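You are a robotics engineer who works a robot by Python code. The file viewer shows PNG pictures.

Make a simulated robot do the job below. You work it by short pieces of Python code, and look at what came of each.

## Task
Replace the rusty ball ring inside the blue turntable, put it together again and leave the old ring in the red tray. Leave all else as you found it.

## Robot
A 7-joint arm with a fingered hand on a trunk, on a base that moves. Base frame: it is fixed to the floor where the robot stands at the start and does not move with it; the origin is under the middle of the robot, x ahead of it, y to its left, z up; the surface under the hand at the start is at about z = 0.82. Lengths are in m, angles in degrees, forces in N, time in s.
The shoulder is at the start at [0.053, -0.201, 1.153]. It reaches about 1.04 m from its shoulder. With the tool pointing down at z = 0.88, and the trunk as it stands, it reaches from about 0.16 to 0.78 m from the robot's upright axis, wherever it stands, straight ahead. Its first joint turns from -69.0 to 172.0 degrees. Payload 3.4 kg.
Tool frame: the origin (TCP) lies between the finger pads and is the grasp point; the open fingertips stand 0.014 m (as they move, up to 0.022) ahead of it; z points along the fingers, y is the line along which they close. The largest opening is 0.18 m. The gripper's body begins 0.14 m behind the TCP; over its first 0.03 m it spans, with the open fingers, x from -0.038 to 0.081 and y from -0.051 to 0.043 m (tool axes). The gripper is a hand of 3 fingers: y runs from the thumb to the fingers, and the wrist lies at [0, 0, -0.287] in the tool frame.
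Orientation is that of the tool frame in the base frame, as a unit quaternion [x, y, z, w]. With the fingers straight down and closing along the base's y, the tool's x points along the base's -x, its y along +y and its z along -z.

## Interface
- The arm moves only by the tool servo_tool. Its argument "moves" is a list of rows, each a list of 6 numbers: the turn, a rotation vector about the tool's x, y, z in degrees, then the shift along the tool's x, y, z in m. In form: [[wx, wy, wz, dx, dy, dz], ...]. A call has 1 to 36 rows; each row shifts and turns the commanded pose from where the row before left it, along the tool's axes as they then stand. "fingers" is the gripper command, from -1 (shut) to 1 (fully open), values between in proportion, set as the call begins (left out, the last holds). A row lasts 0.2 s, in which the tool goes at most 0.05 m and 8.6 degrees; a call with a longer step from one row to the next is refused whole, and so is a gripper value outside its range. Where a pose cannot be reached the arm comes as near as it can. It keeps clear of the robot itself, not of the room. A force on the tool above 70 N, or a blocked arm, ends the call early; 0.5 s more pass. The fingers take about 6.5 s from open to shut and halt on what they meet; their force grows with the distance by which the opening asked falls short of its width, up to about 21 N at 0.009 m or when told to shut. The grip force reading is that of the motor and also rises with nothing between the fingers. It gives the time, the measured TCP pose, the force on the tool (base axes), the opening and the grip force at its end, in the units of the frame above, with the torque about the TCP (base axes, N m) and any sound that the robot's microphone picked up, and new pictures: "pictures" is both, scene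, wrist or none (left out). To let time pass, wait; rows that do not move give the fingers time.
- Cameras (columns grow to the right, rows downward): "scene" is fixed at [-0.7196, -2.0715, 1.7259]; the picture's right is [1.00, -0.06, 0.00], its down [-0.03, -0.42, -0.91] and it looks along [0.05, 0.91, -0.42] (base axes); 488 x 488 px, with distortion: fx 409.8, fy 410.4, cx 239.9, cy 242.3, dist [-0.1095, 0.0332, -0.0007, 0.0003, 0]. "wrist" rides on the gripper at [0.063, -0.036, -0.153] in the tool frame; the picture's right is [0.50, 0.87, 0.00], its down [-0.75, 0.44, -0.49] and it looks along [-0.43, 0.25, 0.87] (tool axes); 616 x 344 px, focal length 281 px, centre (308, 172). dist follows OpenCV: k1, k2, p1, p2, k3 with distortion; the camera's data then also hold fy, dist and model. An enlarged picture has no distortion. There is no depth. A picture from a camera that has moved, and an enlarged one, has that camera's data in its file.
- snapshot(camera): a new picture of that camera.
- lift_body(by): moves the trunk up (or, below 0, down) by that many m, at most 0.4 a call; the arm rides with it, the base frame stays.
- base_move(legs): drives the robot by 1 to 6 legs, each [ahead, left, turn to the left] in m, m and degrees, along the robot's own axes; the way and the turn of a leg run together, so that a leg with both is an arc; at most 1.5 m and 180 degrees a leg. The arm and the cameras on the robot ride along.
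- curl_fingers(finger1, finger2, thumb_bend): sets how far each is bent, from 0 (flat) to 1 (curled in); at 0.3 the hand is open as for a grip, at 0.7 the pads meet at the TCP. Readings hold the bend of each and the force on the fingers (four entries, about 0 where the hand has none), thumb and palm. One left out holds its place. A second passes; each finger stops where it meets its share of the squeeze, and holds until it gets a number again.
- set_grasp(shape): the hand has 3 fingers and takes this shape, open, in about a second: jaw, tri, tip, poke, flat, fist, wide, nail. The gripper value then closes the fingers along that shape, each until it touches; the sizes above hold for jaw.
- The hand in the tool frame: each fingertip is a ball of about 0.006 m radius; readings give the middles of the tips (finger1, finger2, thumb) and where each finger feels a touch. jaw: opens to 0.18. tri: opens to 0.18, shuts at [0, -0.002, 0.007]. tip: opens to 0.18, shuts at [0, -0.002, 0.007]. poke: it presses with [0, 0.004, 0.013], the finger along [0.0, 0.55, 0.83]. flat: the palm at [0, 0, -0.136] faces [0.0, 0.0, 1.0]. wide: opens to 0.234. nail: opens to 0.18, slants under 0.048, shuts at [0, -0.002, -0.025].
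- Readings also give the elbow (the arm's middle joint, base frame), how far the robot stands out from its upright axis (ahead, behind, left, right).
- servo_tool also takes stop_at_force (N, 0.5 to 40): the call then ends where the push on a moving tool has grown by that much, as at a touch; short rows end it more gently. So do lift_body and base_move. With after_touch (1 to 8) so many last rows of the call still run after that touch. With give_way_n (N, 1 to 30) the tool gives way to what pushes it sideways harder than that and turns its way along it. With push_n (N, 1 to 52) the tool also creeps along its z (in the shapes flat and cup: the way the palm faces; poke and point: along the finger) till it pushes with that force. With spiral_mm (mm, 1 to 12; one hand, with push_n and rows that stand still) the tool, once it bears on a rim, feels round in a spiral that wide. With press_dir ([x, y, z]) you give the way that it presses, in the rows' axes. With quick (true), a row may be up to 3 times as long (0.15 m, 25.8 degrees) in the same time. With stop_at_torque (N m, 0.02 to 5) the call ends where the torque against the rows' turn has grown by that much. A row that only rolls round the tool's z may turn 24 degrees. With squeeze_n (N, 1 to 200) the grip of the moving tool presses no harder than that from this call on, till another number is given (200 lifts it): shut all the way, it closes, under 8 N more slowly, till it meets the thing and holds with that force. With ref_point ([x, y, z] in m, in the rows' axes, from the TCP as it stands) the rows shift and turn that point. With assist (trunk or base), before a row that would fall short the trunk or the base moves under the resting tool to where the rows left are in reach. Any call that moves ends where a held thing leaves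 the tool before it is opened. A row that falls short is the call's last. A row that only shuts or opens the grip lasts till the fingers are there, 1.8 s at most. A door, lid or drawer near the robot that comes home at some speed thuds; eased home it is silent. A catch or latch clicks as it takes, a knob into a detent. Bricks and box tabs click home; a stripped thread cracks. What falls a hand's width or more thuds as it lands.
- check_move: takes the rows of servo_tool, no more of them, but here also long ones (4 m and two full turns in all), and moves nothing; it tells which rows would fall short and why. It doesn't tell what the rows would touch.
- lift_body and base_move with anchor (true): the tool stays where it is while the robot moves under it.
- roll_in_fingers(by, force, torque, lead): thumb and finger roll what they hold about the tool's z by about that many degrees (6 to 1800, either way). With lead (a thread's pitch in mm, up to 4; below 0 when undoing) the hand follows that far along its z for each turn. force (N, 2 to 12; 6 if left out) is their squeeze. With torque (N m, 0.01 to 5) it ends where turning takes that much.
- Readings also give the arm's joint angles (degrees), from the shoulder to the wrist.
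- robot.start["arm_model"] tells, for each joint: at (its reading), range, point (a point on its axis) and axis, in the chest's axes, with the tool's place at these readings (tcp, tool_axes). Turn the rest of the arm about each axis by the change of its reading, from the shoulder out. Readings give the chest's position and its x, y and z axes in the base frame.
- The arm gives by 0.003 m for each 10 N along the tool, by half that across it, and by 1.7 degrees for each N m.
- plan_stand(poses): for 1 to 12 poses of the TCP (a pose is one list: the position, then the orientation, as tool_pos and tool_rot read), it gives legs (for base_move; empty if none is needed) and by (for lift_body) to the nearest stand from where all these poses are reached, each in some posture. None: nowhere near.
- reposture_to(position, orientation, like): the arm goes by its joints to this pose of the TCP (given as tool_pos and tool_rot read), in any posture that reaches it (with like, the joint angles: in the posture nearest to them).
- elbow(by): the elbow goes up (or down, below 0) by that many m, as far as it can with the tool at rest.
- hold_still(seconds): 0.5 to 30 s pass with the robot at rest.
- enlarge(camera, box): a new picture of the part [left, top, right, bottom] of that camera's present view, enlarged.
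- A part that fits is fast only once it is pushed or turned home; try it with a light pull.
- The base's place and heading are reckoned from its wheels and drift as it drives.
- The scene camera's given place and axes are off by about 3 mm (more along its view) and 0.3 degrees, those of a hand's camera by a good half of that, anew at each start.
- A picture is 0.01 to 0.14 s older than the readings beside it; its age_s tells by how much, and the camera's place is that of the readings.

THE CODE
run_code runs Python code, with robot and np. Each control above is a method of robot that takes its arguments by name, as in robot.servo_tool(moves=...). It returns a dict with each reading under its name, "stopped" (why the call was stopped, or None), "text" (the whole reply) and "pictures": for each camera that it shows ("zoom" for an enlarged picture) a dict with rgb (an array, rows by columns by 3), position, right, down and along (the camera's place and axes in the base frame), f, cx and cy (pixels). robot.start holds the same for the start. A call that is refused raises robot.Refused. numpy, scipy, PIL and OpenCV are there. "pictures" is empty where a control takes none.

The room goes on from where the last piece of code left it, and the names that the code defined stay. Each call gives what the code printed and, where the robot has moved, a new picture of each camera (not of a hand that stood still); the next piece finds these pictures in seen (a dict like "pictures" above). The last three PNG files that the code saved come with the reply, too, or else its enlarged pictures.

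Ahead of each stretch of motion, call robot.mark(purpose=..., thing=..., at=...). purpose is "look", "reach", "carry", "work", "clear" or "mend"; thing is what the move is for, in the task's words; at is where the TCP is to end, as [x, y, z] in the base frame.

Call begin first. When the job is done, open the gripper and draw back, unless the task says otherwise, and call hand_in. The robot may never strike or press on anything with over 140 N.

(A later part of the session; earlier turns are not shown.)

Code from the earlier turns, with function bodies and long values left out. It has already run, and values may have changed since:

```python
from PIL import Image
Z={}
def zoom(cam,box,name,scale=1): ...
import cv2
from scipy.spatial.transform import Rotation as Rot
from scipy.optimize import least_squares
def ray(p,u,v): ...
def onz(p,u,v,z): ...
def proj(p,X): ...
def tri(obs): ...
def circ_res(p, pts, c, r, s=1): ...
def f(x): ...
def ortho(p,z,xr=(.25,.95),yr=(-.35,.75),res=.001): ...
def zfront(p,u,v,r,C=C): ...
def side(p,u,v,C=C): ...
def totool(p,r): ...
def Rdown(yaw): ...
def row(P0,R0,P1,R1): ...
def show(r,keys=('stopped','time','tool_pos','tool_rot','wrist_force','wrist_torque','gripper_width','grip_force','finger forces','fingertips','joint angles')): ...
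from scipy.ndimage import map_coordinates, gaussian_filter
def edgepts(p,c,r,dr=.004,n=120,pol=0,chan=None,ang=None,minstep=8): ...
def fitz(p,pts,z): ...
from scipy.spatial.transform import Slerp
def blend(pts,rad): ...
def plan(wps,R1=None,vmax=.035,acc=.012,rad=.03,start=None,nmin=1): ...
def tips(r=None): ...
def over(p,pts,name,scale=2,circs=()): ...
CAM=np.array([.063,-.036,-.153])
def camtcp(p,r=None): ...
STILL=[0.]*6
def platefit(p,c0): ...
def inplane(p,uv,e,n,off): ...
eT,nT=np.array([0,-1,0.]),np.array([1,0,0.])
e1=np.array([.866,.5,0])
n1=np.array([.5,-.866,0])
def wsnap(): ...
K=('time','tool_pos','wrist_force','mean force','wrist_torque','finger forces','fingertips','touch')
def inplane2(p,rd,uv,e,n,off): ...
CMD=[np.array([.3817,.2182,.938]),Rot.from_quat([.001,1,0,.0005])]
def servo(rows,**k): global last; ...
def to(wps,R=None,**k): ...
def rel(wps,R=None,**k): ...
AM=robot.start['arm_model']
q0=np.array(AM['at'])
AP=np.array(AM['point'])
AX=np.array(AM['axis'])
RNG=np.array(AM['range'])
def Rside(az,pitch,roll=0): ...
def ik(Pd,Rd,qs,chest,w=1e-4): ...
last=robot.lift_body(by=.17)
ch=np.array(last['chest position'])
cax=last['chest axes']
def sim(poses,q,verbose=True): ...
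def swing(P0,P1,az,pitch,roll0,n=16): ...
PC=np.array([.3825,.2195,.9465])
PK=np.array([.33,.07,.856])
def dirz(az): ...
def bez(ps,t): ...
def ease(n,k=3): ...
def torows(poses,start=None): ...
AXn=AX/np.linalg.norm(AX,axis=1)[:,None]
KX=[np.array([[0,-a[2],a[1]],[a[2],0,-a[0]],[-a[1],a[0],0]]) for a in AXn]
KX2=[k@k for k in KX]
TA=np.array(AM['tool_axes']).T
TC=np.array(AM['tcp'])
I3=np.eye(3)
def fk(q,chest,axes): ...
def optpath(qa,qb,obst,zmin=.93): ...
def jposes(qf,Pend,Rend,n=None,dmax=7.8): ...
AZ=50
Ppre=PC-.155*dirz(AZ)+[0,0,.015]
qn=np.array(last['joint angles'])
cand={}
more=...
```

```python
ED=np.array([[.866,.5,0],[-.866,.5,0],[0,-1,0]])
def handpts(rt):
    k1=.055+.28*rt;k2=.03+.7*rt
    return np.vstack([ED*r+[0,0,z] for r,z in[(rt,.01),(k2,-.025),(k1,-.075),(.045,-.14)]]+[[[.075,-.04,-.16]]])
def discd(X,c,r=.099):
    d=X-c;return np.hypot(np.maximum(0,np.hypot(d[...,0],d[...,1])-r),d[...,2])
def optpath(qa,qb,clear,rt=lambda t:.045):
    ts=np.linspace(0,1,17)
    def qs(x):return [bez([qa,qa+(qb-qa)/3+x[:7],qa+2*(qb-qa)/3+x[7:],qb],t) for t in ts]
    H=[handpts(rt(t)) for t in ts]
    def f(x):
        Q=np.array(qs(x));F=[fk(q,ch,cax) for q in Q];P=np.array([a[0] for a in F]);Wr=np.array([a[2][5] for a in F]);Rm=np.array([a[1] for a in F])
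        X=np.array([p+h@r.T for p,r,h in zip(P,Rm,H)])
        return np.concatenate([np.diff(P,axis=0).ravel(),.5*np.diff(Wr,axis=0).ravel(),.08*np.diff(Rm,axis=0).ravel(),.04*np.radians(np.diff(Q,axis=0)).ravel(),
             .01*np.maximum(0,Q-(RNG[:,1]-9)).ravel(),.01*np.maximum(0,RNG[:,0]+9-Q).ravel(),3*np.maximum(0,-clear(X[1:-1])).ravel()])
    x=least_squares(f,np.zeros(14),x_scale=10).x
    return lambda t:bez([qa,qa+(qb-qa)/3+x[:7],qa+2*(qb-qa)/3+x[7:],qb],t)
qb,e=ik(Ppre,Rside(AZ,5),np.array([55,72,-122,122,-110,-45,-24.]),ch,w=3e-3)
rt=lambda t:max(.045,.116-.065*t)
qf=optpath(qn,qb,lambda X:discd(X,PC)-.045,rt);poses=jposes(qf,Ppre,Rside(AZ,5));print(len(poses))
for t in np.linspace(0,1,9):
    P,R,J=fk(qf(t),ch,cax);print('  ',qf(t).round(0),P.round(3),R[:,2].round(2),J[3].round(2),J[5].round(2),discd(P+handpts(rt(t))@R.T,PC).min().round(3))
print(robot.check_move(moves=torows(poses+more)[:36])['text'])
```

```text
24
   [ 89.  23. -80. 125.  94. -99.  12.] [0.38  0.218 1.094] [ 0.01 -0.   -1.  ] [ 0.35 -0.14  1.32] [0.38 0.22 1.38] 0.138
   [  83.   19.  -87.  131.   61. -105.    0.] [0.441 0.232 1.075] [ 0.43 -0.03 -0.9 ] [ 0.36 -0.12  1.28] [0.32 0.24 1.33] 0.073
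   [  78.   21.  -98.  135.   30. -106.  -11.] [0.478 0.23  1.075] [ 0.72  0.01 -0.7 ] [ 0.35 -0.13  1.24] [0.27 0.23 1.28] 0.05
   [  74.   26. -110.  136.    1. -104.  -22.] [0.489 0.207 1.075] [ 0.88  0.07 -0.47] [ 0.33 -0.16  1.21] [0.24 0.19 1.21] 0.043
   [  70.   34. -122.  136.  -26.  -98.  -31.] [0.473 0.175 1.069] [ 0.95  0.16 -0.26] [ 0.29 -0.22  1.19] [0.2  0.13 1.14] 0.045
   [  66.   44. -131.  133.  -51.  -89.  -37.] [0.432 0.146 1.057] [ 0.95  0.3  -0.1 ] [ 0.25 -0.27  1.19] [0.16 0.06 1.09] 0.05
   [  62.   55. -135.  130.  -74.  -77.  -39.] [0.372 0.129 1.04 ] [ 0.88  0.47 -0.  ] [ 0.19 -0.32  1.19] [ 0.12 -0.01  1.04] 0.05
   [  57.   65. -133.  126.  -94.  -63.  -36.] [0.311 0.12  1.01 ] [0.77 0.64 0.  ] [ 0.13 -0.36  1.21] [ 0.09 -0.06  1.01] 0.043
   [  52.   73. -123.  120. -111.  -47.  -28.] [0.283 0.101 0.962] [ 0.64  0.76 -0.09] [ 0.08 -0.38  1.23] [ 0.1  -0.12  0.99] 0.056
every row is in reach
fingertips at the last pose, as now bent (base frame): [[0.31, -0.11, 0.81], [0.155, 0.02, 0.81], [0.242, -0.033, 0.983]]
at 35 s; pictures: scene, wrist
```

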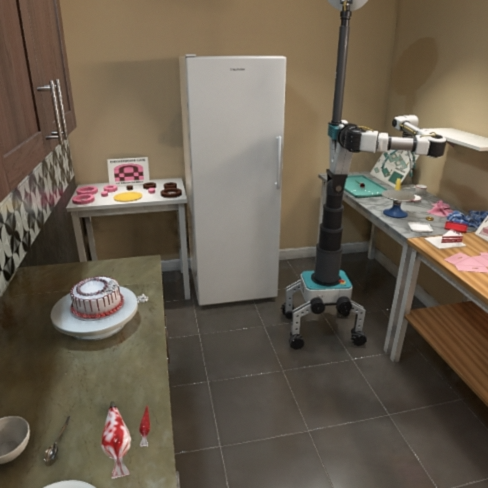

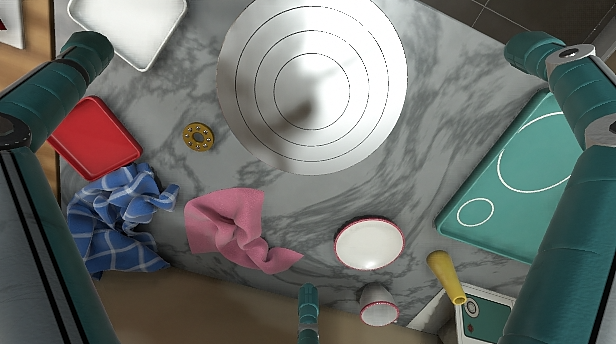

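```python
Ppre=PC-.15*dirz(AZ);Ppre[2]=.952
poses=jposes(qf,Ppre,Rside(AZ,5))
robot.mark(purpose='reach',thing='blue turntable plate',at=list(Ppre))
r=servo(torows(poses),fingers=-.38);print(r['text'])
p=zoom('scene',[345,160,425,240],'s1',2)
```

```text
time: 40.8
tool_pos: [0.2862, 0.1053, 0.9522]
tool_rot: [0.694, -0.253, 0.233, -0.632]
wrist_force: [0.3, 1.2, -0.3]
wrist_torque: [-0.02, 0.04, 0.0]
gripper_width: 0.0722
grip_force: 0.0
shape: wide
bend: [0.54, 0.54, 0.54]
finger forces: [0.0, 0.0, 0.1, 0.0, 0.0, 0.0]
fingertips: [[0.0365, 0.0209, 0.006], [-0.0369, 0.0211, 0.0067], [-0.0006, -0.0434, 0.0074]]
joint angles: [62.8, 67.1, -137.7, 119.5, -104.3, -53.6, -32.9]
elbow: [0.1233, -0.3649, 1.2258]
joints allow a turn about the tool's z of: [200.0, -140.0]
trunk travel left (down, up): [-0.432, 0.111]
robot x, y, heading: [-0.0353, 0.1828, -0.1]
stands out: [0.363, 0.278, 0.269, 0.637]
chest position: [-0.0311, 0.173, 1.3256]
chest axes: [[1.0, -0.0024, -0.0088], [0.0024, 1.0, 0.0051], [0.0088, -0.0052, 0.9999]]
at 41 s; pictures: scene, wrist, s1.png
```

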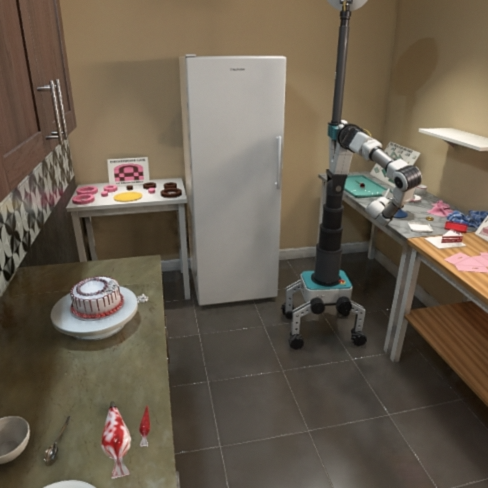

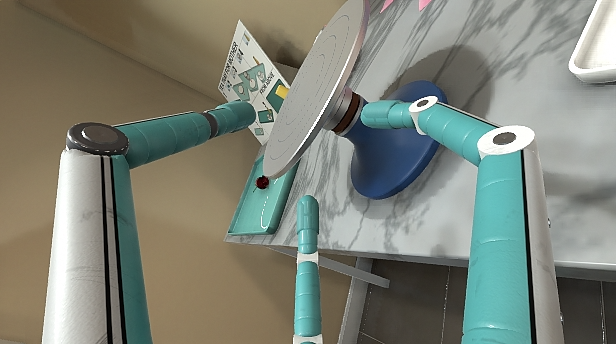

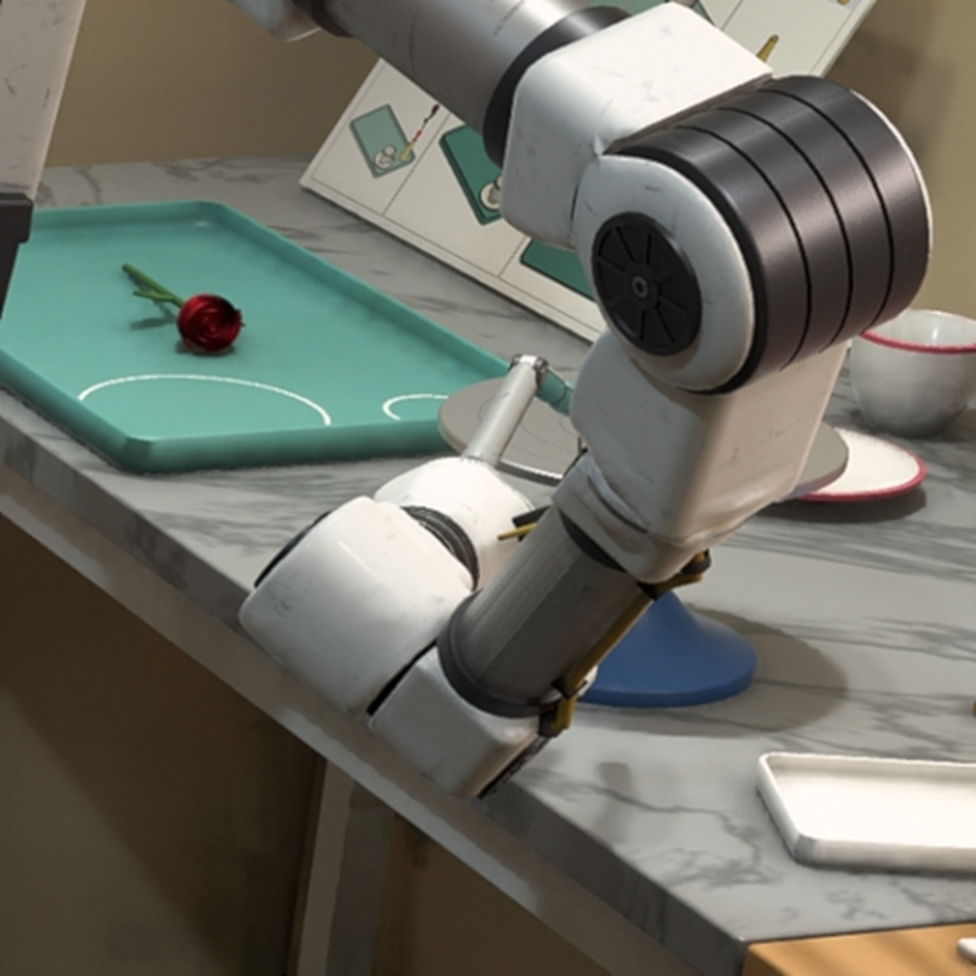

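```python
W7=seen['wrist'];r7=last
print(camtcp(W7),CMD[0])
p=zoom('wrist',[290,70,400,150],'w5',2)
over(p,[],'w5',2,[((.3825,.2195,.9465),.099),((.3825,.2195,.9405),.099),((.3825,.2195,.9125),.0255),((.3825,.2195,.9035),.0255)])
zoom('wrist',[330,70,600,200],'w6',2)
over(W7,tips(),'w7',2,[((.3825,.2195,.9465),.099),((.3825,.2195,.8225),.074)])
```

```text
[0.2868 0.1043 0.9535] [0.2861 0.1046 0.952 ]
at 41 s; pictures: w5.png, w6.png, w7.png
```

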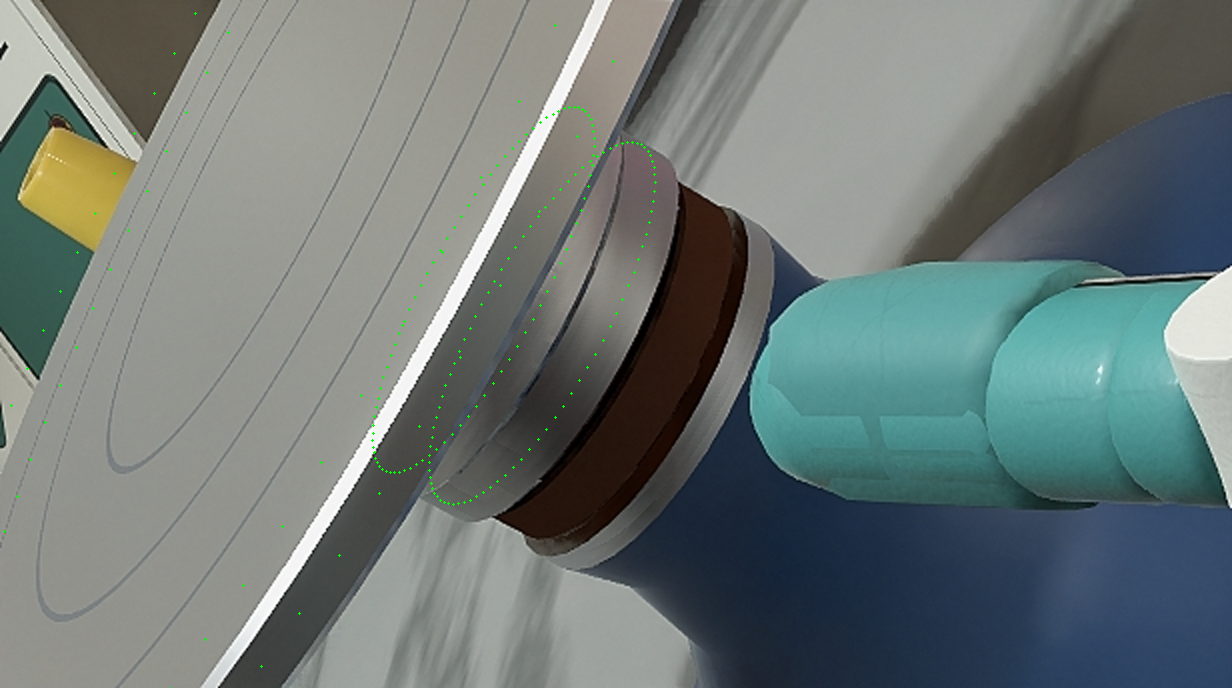

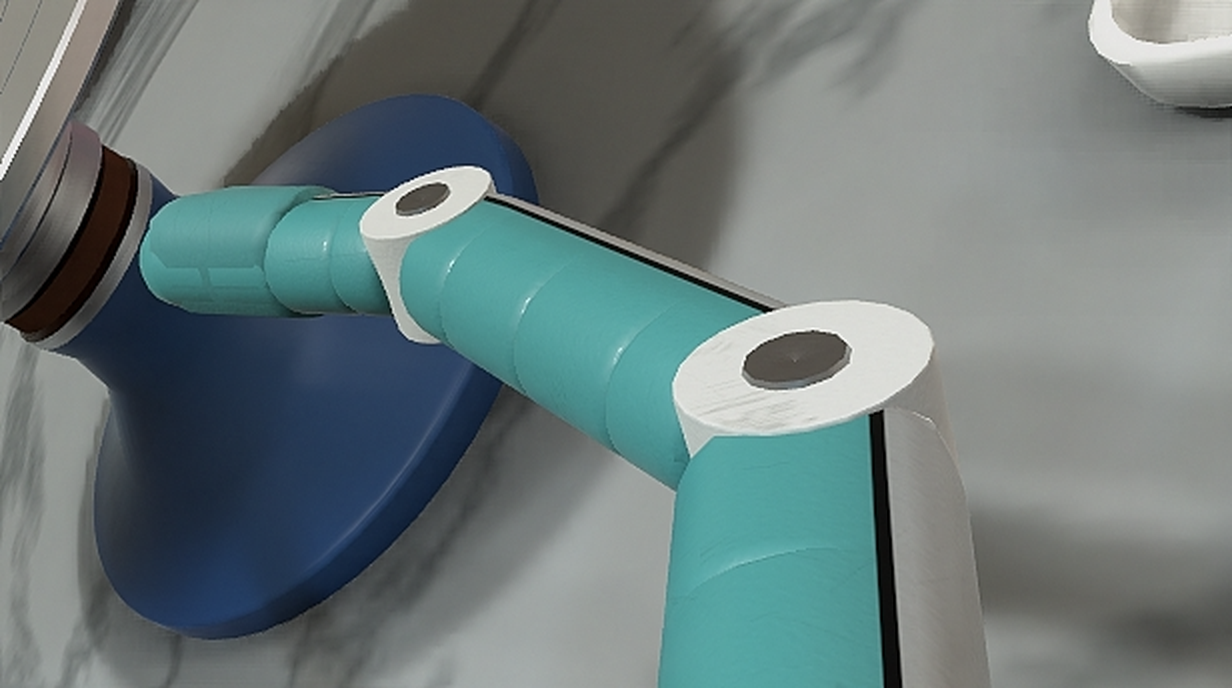

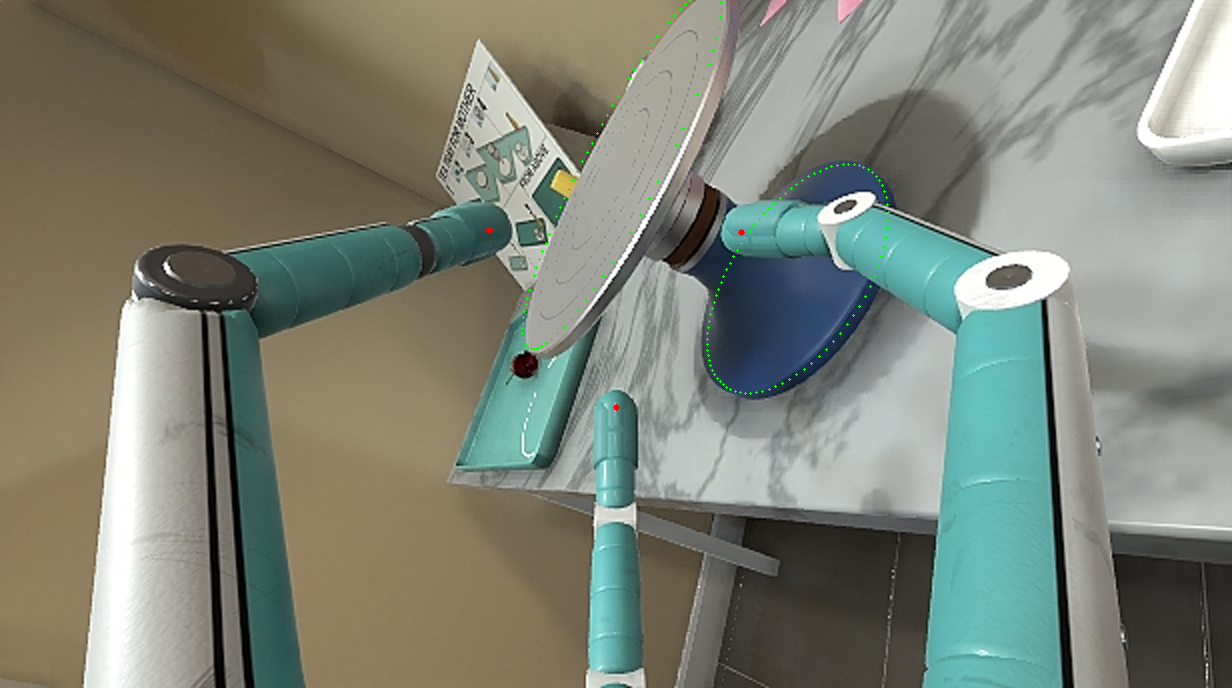

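```python
p=zoom('wrist',[200,0,440,185],'w8',2)
def platefit2(ps,c0,tilt=(0,0),free=True,ms=4,dbg=None):
    x=np.r_[c0,np.radians(tilt)]
    def circ(x,rr,t):
        d=np.c_[rr*np.cos(t),rr*np.sin(t)];return np.c_[x[:2]+d,x[2]-d@x[3:]]
    T=np.linspace(0,2*np.pi,240,endpoint=False)
    for win in(7,4,2.5):
        obs=[]
        for p in ps:
            g=gaussian_filter(p['rgb'].astype(float).mean(2),.7)
            for rr in(.04,.06,.08):
                U=proj(p,circ(x,rr,T));V=proj(p,circ(x,rr,T+1e-3))-U;V/=np.linalg.norm(V,axis=1)[:,None];N=np.c_[-V[:,1],V[:,0]]
                s=np.arange(-win,win+.01,.1);keep=[]
                for i in range(len(T)):
                    if U[i].min()<10 or U[i,0]>g.shape[1]-10 or U[i,1]>g.shape[0]-10:continue
                    sm=lambda s:map_coordinates(g,[U[i,1]+s*N[i,1]-.5,U[i,0]+s*N[i,0]-.5],order=3,prefilter=False)
                    v=np.minimum(sm(s-2.2),sm(s+2.2))-sm(s);j=np.argmax(v)
                    if v[j]>ms*.4 and 0<j<len(s)-1:keep.append((T[i],*(U[i]+s[j]*N[i]),*N[i]))
                if keep:obs.append((p,rr,np.array(keep)))
        def f(y):
            y=y if free else np.r_[y,x[3:]]
            return np.concatenate([((proj(p,circ(y,rr,k[:,0]))-k[:,1:3])*k[:,3:]).sum(1) for p,rr,k in obs])
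        s=least_squares(f,x if free else x[:3],loss='cauchy',f_scale=win/8,x_scale=.001);x=s.x if free else np.r_[s.x,x[3:]]
    if dbg:
        im=cv2.resize(ps[0]['rgb'],None,fx=2,fy=2,interpolation=cv2.INTER_CUBIC)
        for rr in(.04,.06,.08,.099):
            for u,v in proj(ps[0],circ(x,rr,T[::3]))*2:cv2.circle(im,(int(u),int(v)),1,(0,255,0),-1)
        Image.fromarray(im).save(dbg+'.png')
    return x[:3],np.degrees(x[3:]),round(float(np.median(np.abs(s.fun))),3),len(s.fun)
pf7=platefit2([p],(.3835,.2185,.9435),dbg='w8');print(pf7,platefit2([p],(.3835,.2185,.9435),free=False))
for nm,uv,off in[('k2',(423,198),.0065),('k1',(796,357),.008),('k1 edge',(673,400),.008),('k1 edge',(933,335),.008),('k2 edge',(361,225),.0065),('k2 edge',(493,178),.0065),('prox',(877,412),.0075),('prox',(889,686),.008)]:
    print(nm,inplane2(Z['w6'],last,uv,e1,n1,off))
e2=np.array([-.866,.5,0])
for nm,uv in[('tip',(615,406)),('k2',(614,518)),('k1',(614,684))]:
    o,d=ray(totool(W7,last),uv[0]/2,uv[1]/2);print(nm,[(z,round(float((CAM+d*(z-CAM[2])/d[2])@e2),4)) for z in(.007,-.02,-.03,-.07,-.08)])
print('thumb k',inplane2(W7,last,(196,268),eT,nT,.009))
p=Z['w5'];c=pf7[0][:2]
for n,(u,v,r) in dict(line=(566,333,.0255),wbot=(618,378,.0255),rbot=(672,415,.0235),seat=(688,425,.025),ptop=(430,355,.099),pbot=(485,388,.099)).items(): print(n,zfront(p,u/2,v/2,r,c))
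for n,(u,v) in dict(w1=(655,148),w2=(445,513),r1=(705,196),r2=(510,527),h1=(624,135)).items():print(n,side(p,u/2,v/2,c))
```

```text
(array([0.3813, 0.2184, 0.9446]), array([0.1108, 0.1197]), 0.098, 614) (array([0.3815, 0.2189, 0.9445]), array([0., 0.]), 0.105, 612)
k2 [ 0.0633 -0.0278]
k1 [ 0.0694 -0.0785]
k1 edge [ 0.0624 -0.0774]
k1 edge [ 0.0751 -0.082 ]
k2 edge [ 0.0572 -0.0268]
k2 edge [ 0.069 -0.031]
prox [ 0.0695 -0.0858]
prox [ 0.0582 -0.1048]
tip [(0.007, 0.0432), (-0.02, 0.0237), (-0.03, 0.0164), (-0.07, -0.0125), (-0.08, -0.0197)]
k2 [(0.007, 0.0978), (-0.02, 0.0691), (-0.03, 0.0584), (-0.07, 0.0158), (-0.08, 0.0052)]
k1 [(0.007, 0.2135), (-0.02, 0.1652), (-0.03, 0.1473), (-0.07, 0.0758), (-0.08, 0.0579)]
thumb k [ 0.0715 -0.0811]
line [0.3705 0.1953 0.9086]
wbot [0.3691 0.196  0.9001]
rbot [0.3695 0.1981 0.8909]
seat [0.3687 0.1968 0.889 ]
ptop [0.3294 0.1341 0.9435]
pbot [0.3292 0.1342 0.9376]
w1 (np.float64(0.026498532819100633), np.float64(0.9023616763606265))
w2 (np.float64(-0.025968292901813746), np.float64(0.9031225720442955))
r1 (np.float64(0.024668105204790743), np.float64(0.8932870371758415))
r2 (np.float64(-0.023651852720444927), np.float64(0.8941771532190341))
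h1 (np.float64(0.025917411830104778), np.float64(0.9067275094056336))
at 41 s; pictures: w8.png
```

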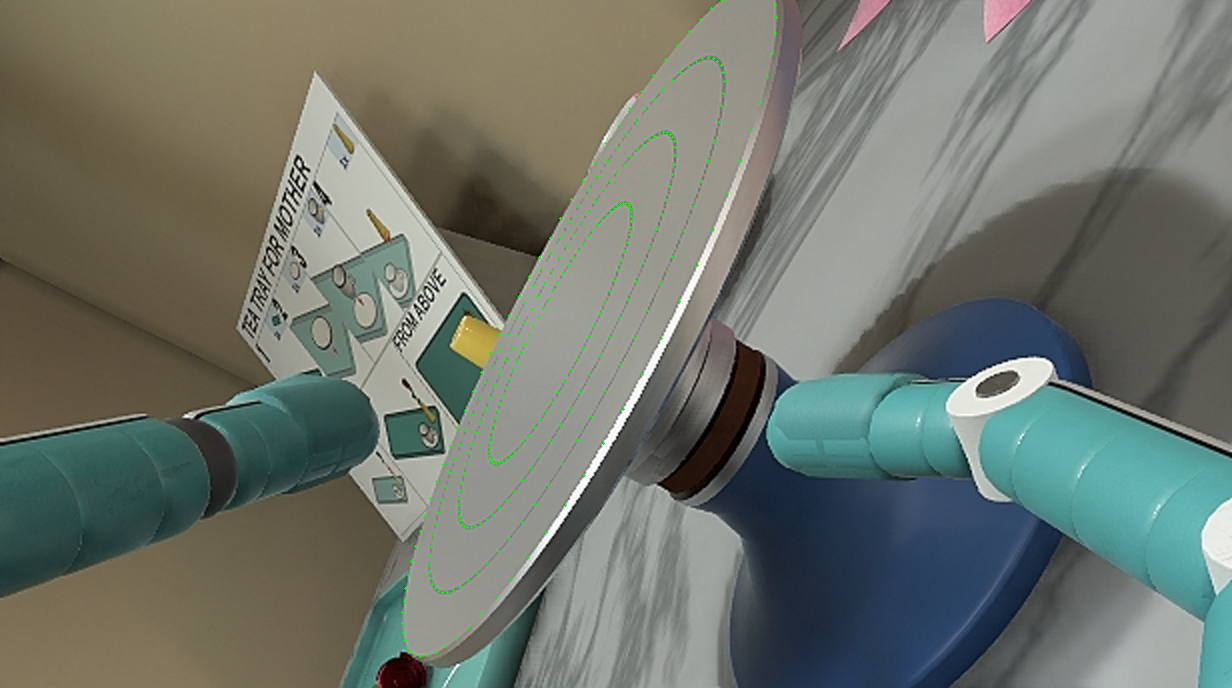

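```python
PC=np.array([.3825,.2195,.9435]);RS=Rside(AZ,5)
Pin=PC+.002*dirz(AZ);Pin[2]=.9485
robot.mark(purpose='reach',thing='blue turntable plate',at=list(Pin+[0,0,.004]))
r=servo(to([Pin-.125*dirz(AZ),Pin-.03*dirz(AZ)],RS,vmax=.02,acc=.008,rad=.01));show(r,('stopped','tool_pos','wrist_force','finger forces'))
r=servo(to([Pin,Pin+[0,0,.004]],RS,vmax=.005,acc=.005,rad=.003)+[STILL]*2,stop_at_force=5,squeeze_n=8);show(r,('stopped',)+K)
def plate_now(c0,tilt=(0,0),dbg='w8',free=True):
    w=wsnap();uv=proj(w,np.array(c0))[0]
    ps=[zoom('wrist',[max(0,uv[0]-200),max(0,uv[1]-105),min(616,uv[0]+200),min(344,uv[1]+135)],'w8')]
    return platefit2(ps,c0,tilt,dbg=dbg,free=free),camtcp(w),w
pf8,ct8,W8=plate_now(pf7[0]);print(pf8,ct8)
```

```text
stopped None
tool_pos [0.3629, 0.1993, 0.9486]
wrist_force [-0.5, -0.5, -0.6]
finger forces [0.1, 0.1, 0.0, 0.0, 0.0, 0.0]
stopped None
time 45.1
tool_pos [0.3838, 0.2218, 0.9538]
wrist_force [-0.6, 0.8, -0.3]
mean force [0.15, 0.32, 0.21]
wrist_torque [-0.01, 0.0, 0.0]
finger forces [0.0, 0.2, 0.0, 0.0, 0.0, 0.1]
fingertips [[0.0365, 0.0209, 0.006], [-0.0369, 0.0211, 0.0067], [-0.0006, -0.0434, 0.0074]]
touch None
(array([0.3795, 0.2182, 0.9457]), array([ 0.1154, -0.0655]), 0.096, 627) [0.3826 0.2206 0.9543]
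at 45 s; pictures: scene, wrist, w8.png
```

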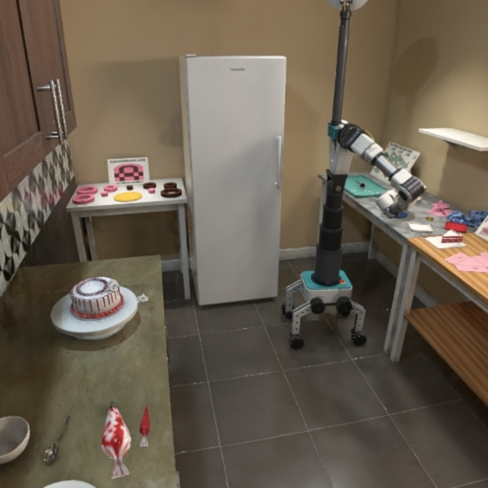

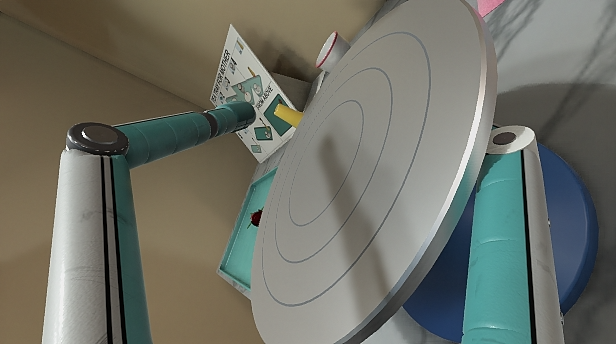

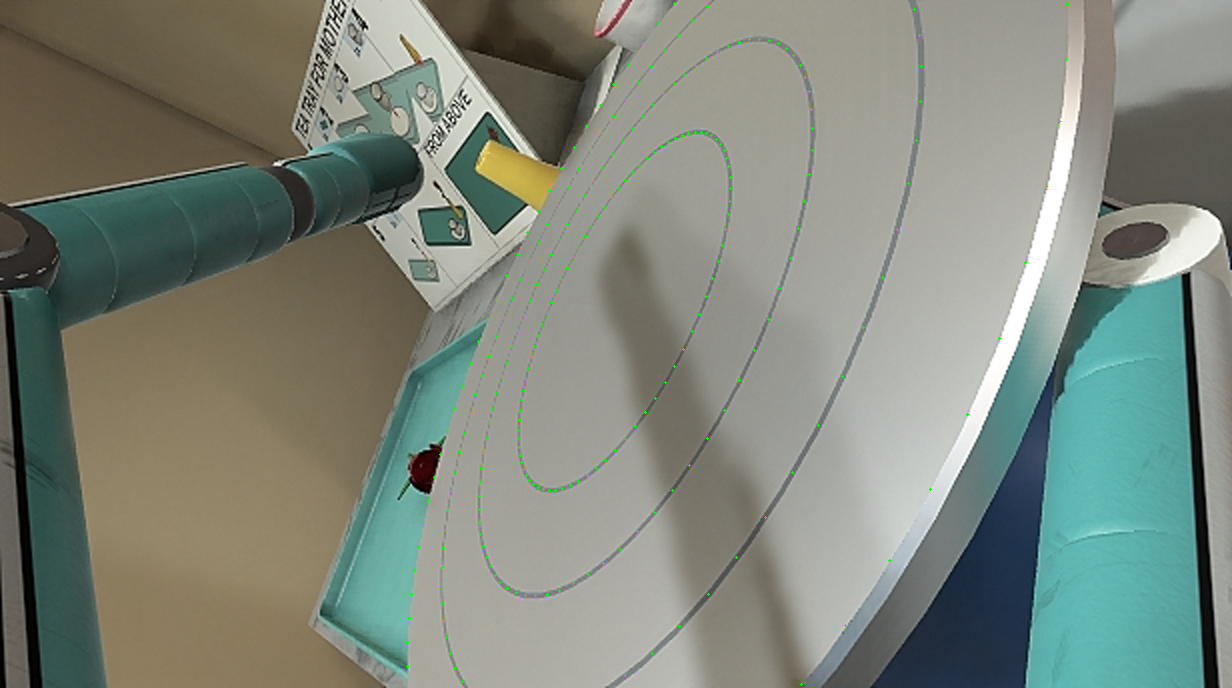

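```python
robot.mark(purpose='carry',thing='blue turntable plate',at=list(CMD[0]+[0,0,.008]))
r=servo(rel([(0,0,.008)],vmax=.003,acc=.003)+[STILL]*3);show(r,('stopped',)+K)
pf9,ct9,W9=plate_now(pf8[0]+[0,0,.002]);print(pf9,ct9)
```

```text
stopped None
time 47.1
tool_pos [0.3835, 0.2202, 0.9594]
wrist_force [-0.2, 0.0, -6.8]
mean force [0.0, -0.1, -7.4]
wrist_torque [0.03, 0.01, -0.02]
finger forces [3.8, 3.6, 0.1, 0.0, 0.0, 0.0]
fingertips [[0.0365, 0.0209, 0.006], [-0.0369, 0.0211, 0.0067], [-0.0006, -0.0434, 0.0074]]
touch [[0.037, 0.0173, 0.0069], [-0.0373, 0.0169, 0.0068], None]
>> touch: [[0.037, 0.0173, 0.0069], [-0.0373, 0.0169, 0.0068], -]
(array([0.3808, 0.2173, 0.9502]), array([-0.422 , -0.0601]), 0.095, 632) [0.3835 0.2196 0.961 ]
at 47 s; pictures: scene, wrist, w8.png
```

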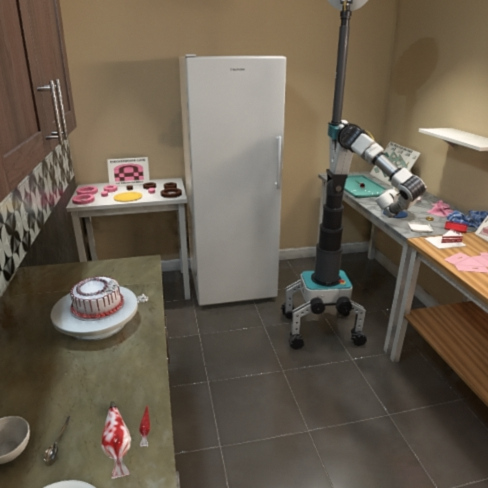

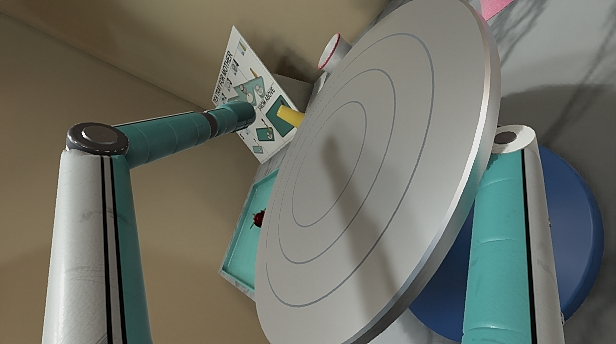

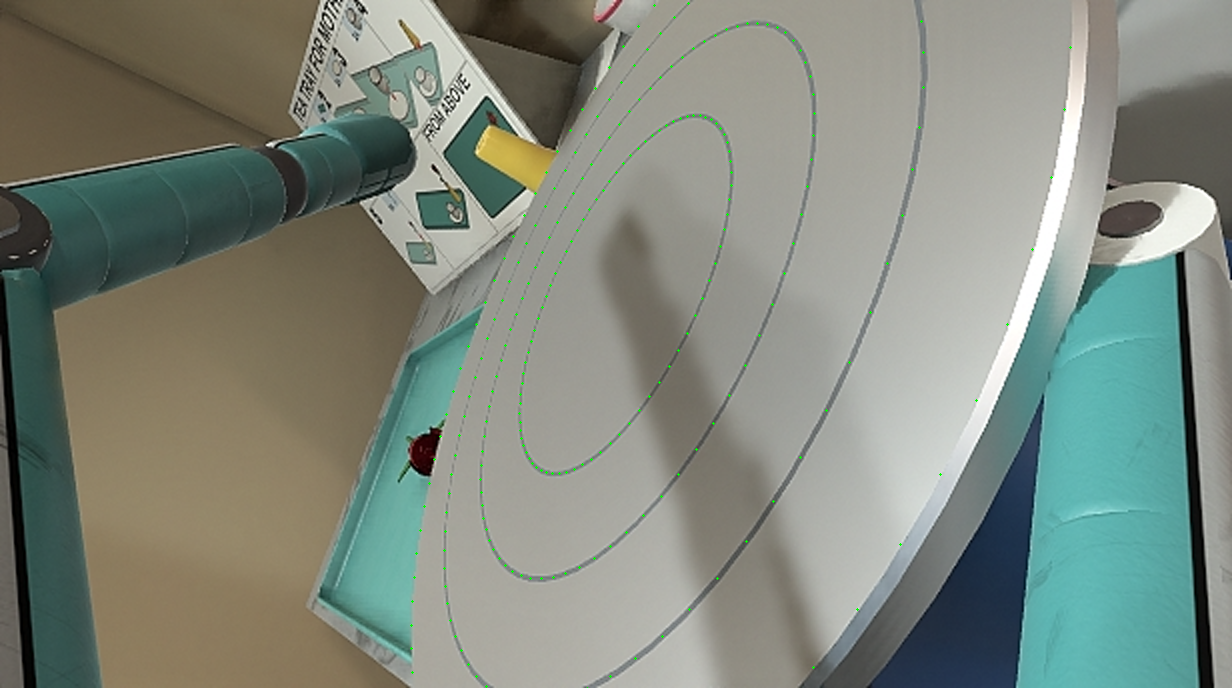

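```python
last=robot.curl_fingers(thumb_bend=.78);show(last,('stopped','bend','grip_force')+K)
pf10,ct10,W10=plate_now(pf9[0],pf9[1]);print(pf10,ct10)
```

```text
stopped None
bend [0.54, 0.54, 0.62]
grip_force 4.4
time 48.7
tool_pos [0.3834, 0.2215, 0.9611]
wrist_force [-0.5, -1.5, -1.7]
mean force [-0.36, -0.09, -1.15]
wrist_torque [-0.03, 0.05, -0.02]
finger forces [4.1, 3.9, 0.1, 0.1, 0.1, 0.0]
fingertips [[0.0365, 0.0209, 0.006], [-0.0369, 0.0211, 0.0067], [-0.0003, -0.0212, 0.0042]]
touch [[0.0377, 0.0155, 0.0071], [-0.0362, 0.0162, 0.0071], None]
>> touch: [[0.0377, 0.0155, 0.0071], [-0.0362, 0.0162, 0.0071], -]
(array([0.381 , 0.2181, 0.9496]), array([-0.3279, -0.3094]), 0.097, 628) [0.384  0.2208 0.96  ]
at 49 s; pictures: scene, wrist, w8.png
```

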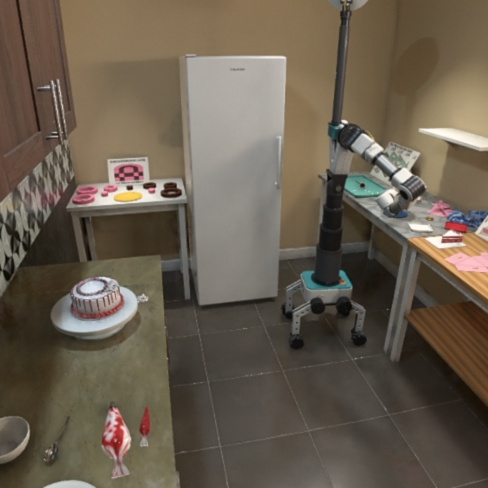

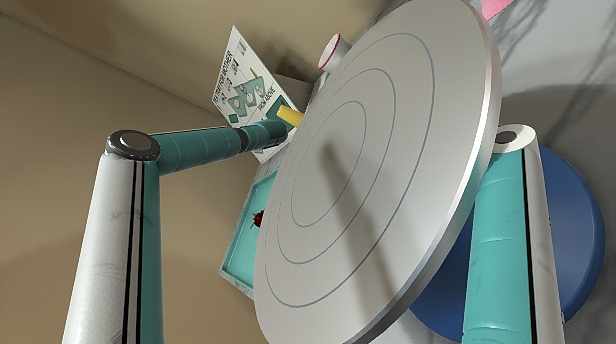

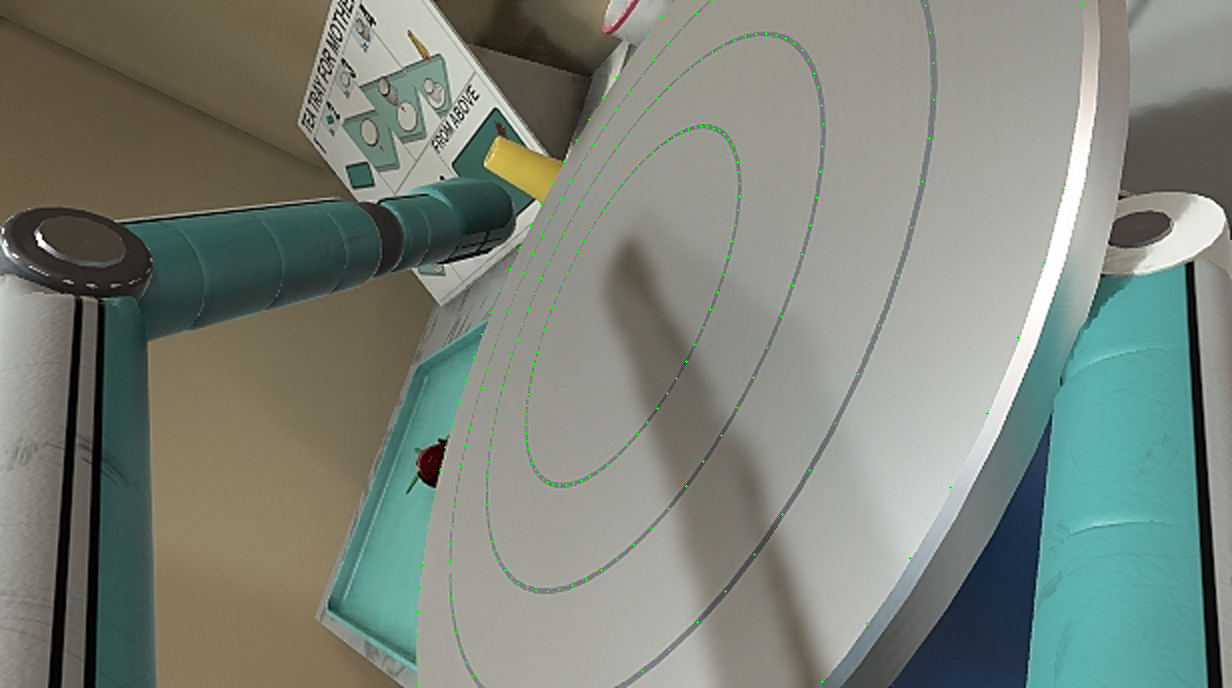

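```python
print(last['text'])
last=robot.hold_still(seconds=1);show(last,('stopped','bend','grip_force')+K)
```

```text
time: 48.7
tool_pos: [0.3834, 0.2215, 0.9611]
tool_rot: [0.694, -0.253, 0.233, -0.632]
wrist_force: [-0.5, -1.5, -1.7]
mean force: [-0.36, -0.09, -1.15]
wrist_torque: [-0.03, 0.05, -0.02]
gripper_width: 0.0415
grip_force: 4.4
shape: fingers
bend: [0.54, 0.54, 0.62]
finger forces: [4.1, 3.9, 0.1, 0.1, 0.1, 0.0]
fingertips: [[0.0365, 0.0209, 0.006], [-0.0369, 0.0211, 0.0067], [-0.0003, -0.0212, 0.0042]]
touch: [[0.0377, 0.0155, 0.0071], [-0.0362, 0.0162, 0.0071], -]
joint angles: [53.1, 51.9, -115.4, 114.4, -85.1, -42.8, -45.3]
elbow: [0.1847, -0.3072, 1.1576]
trunk travel left (down, up): [-0.432, 0.111]
robot x, y, heading: [-0.0352, 0.1828, -0.1]
stands out: [0.46, 0.278, 0.269, 0.571]
chest position: [-0.0301, 0.174, 1.3261]
chest axes: [[0.9999, -0.0023, -0.0098], [0.0024, 1.0, 0.0044], [0.0098, -0.0044, 0.9999]]
stopped None
bend [0.54, 0.54, 0.62]
grip_force 2.9
time 49.7
tool_pos [0.3846, 0.2206, 0.961]
wrist_force [-0.5, -1.0, -1.1]
mean force [-0.58, -0.52, -1.49]
wrist_torque [0.01, 0.0, -0.01]
finger forces [4.1, 3.8, 0.0, 0.0, 0.0, 0.0]
fingertips [[0.0365, 0.0209, 0.006], [-0.0369, 0.0211, 0.0067], [-0.0003, -0.0212, 0.0042]]
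touch [[0.0374, 0.0163, 0.0067], [-0.0368, 0.0155, 0.0072], None]
>> touch: [[0.0374, 0.0163, 0.0067], [-0.0368, 0.0155, 0.0072], -]
at 50 s; pictures: scene, wrist
```

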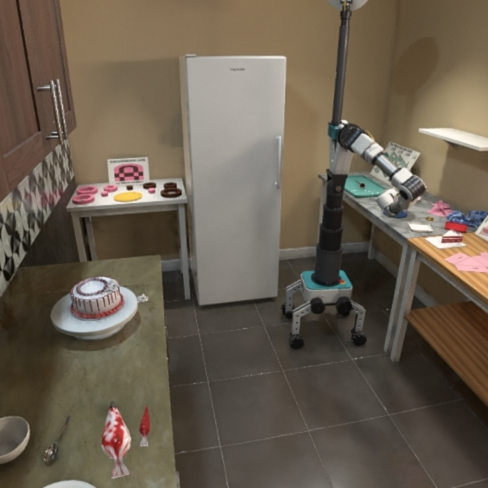

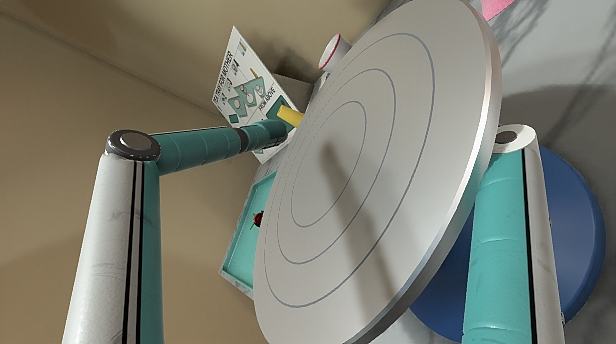

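```python
SEAT=dict(cmd=CMD[0].copy(),pf=pf9,ct=ct9,q=last['joint angles'])
robot.mark(purpose='carry',thing='blue turntable plate',at=list(CMD[0]+[0,0,.04]))
r=servo(rel([(0,0,.04)],vmax=.006,acc=.002)+[STILL]*2);show(r,('stopped',)+K)
pf11,ct11,W11=plate_now(pf10[0]+[0,0,.04],pf10[1]);print(pf11,ct11,pf11[0]-ct11)
TOP=dict(cmd=CMD[0].copy(),pf=pf11,ct=ct11,q=last['joint angles'],w=W11)
zoom('scene',[370,170,425,225],'s1',2)
```

```text
stopped None
time 52.8
tool_pos [0.3834, 0.2223, 1.0029]
wrist_force [-0.8, 0.7, -6.8]
mean force [-0.04, -0.04, -7.2]
wrist_torque [0.01, 0.01, 0.05]
finger forces [3.5, 3.6, 0.0, 0.0, 0.0, 0.1]
fingertips [[0.0381, 0.0206, 0.0072], [-0.0369, 0.0211, 0.0067], [-0.0003, -0.0212, 0.0042]]
touch [[0.0385, 0.0162, 0.0072], [-0.0368, 0.0164, 0.0062], None]
>> touch: [[0.0385, 0.0162, 0.0072], [-0.0368, 0.0164, 0.0062], -]
(array([0.3855, 0.2248, 0.9913]), array([1.9026, 1.9518]), 0.928, 213) [0.3834 0.2217 1.0019] [ 0.0021  0.003  -0.0105]
at 53 s; pictures: scene, wrist, w8.png, s1.png
```

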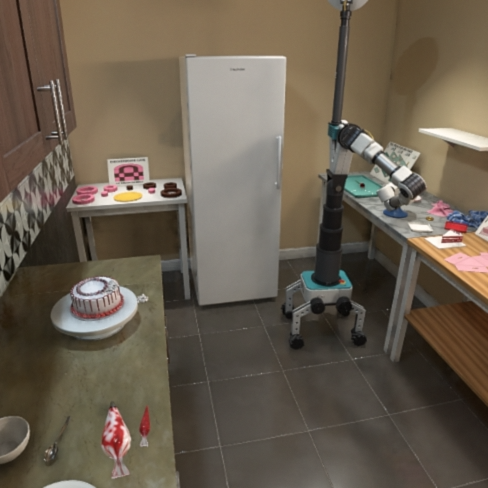

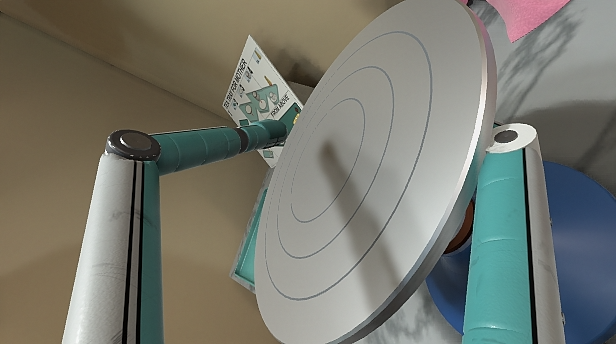

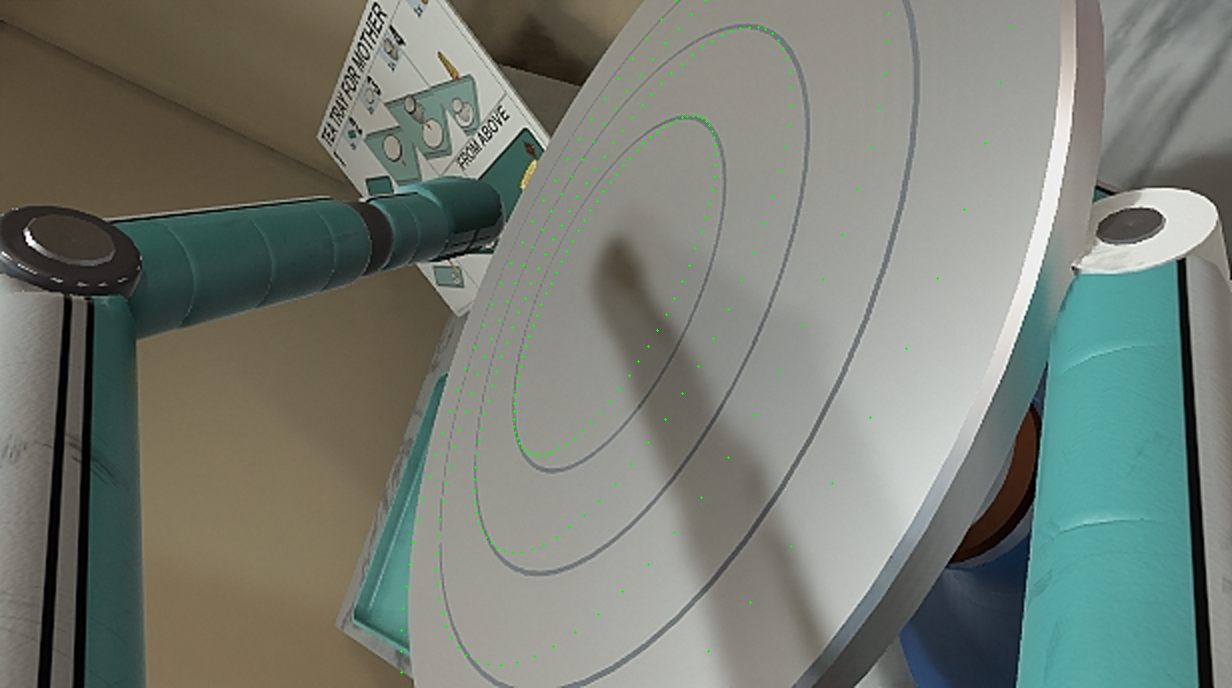

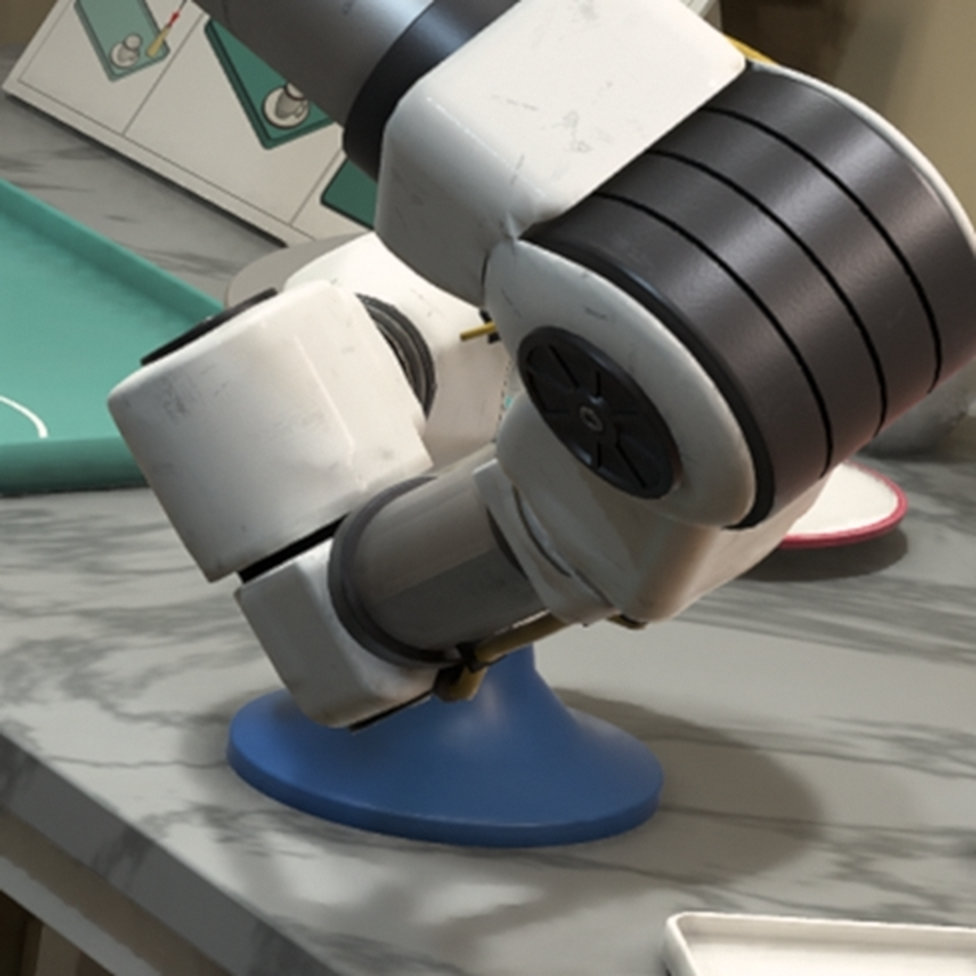

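```python
pf11,ct11,W11=plate_now(ct11+pf10[0]-ct10,pf10[1]);print(pf11,ct11,pf11[0]-ct11)
TOP['pf']=pf11
robot.mark(purpose='carry',thing='blue turntable plate',at=list(CMD[0]+[0,0,.035]))
r=servo(rel([(0,0,.035)],vmax=.01,acc=.004));show(r,('stopped',)+K)
w=wsnap()
pf12,ct12,W12=plate_now(camtcp(w)+pf11[0]-ct11,pf11[1]);print(pf12,ct12,pf12[0]-ct12)
uv=proj(w,[.381,.219,.91])[0];zoom('wrist',[uv[0]-90,uv[1]-55,uv[0]+90,min(344,uv[1]+55)],'w5',2)
zoom('scene',[370,170,425,225],'s1',2)
```

```text
(array([0.3833, 0.222 , 0.9916]), array([-1.5943, -1.7106]), 0.095, 639) [0.3834 0.2217 1.0019] [-0.0002  0.0003 -0.0102]
stopped None
time 54.4
tool_pos [0.3838, 0.2216, 1.0365]
wrist_force [-0.6, 0.6, -6.9]
mean force None
wrist_torque [0.04, 0.04, 0.02]
finger forces [3.6, 3.8, 0.1, 0.1, 0.0, 0.0]
fingertips [[0.0381, 0.0206, 0.0072], [-0.038, 0.0206, 0.0065], [-0.0003, -0.0212, 0.0042]]
touch [[0.0373, 0.0163, 0.0068], [-0.0379, 0.0162, 0.0059], None]
>> touch: [[0.0373, 0.0163, 0.0068], [-0.0379, 0.0162, 0.0059], -]
(array([0.3821, 0.2205, 1.0267]), array([-1.5684, -1.6779]), 0.099, 640) [0.3825 0.2201 1.0371] [-0.0004  0.0003 -0.0103]
at 54 s; pictures: scene, wrist, w8.png, w5.png, s1.png
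```

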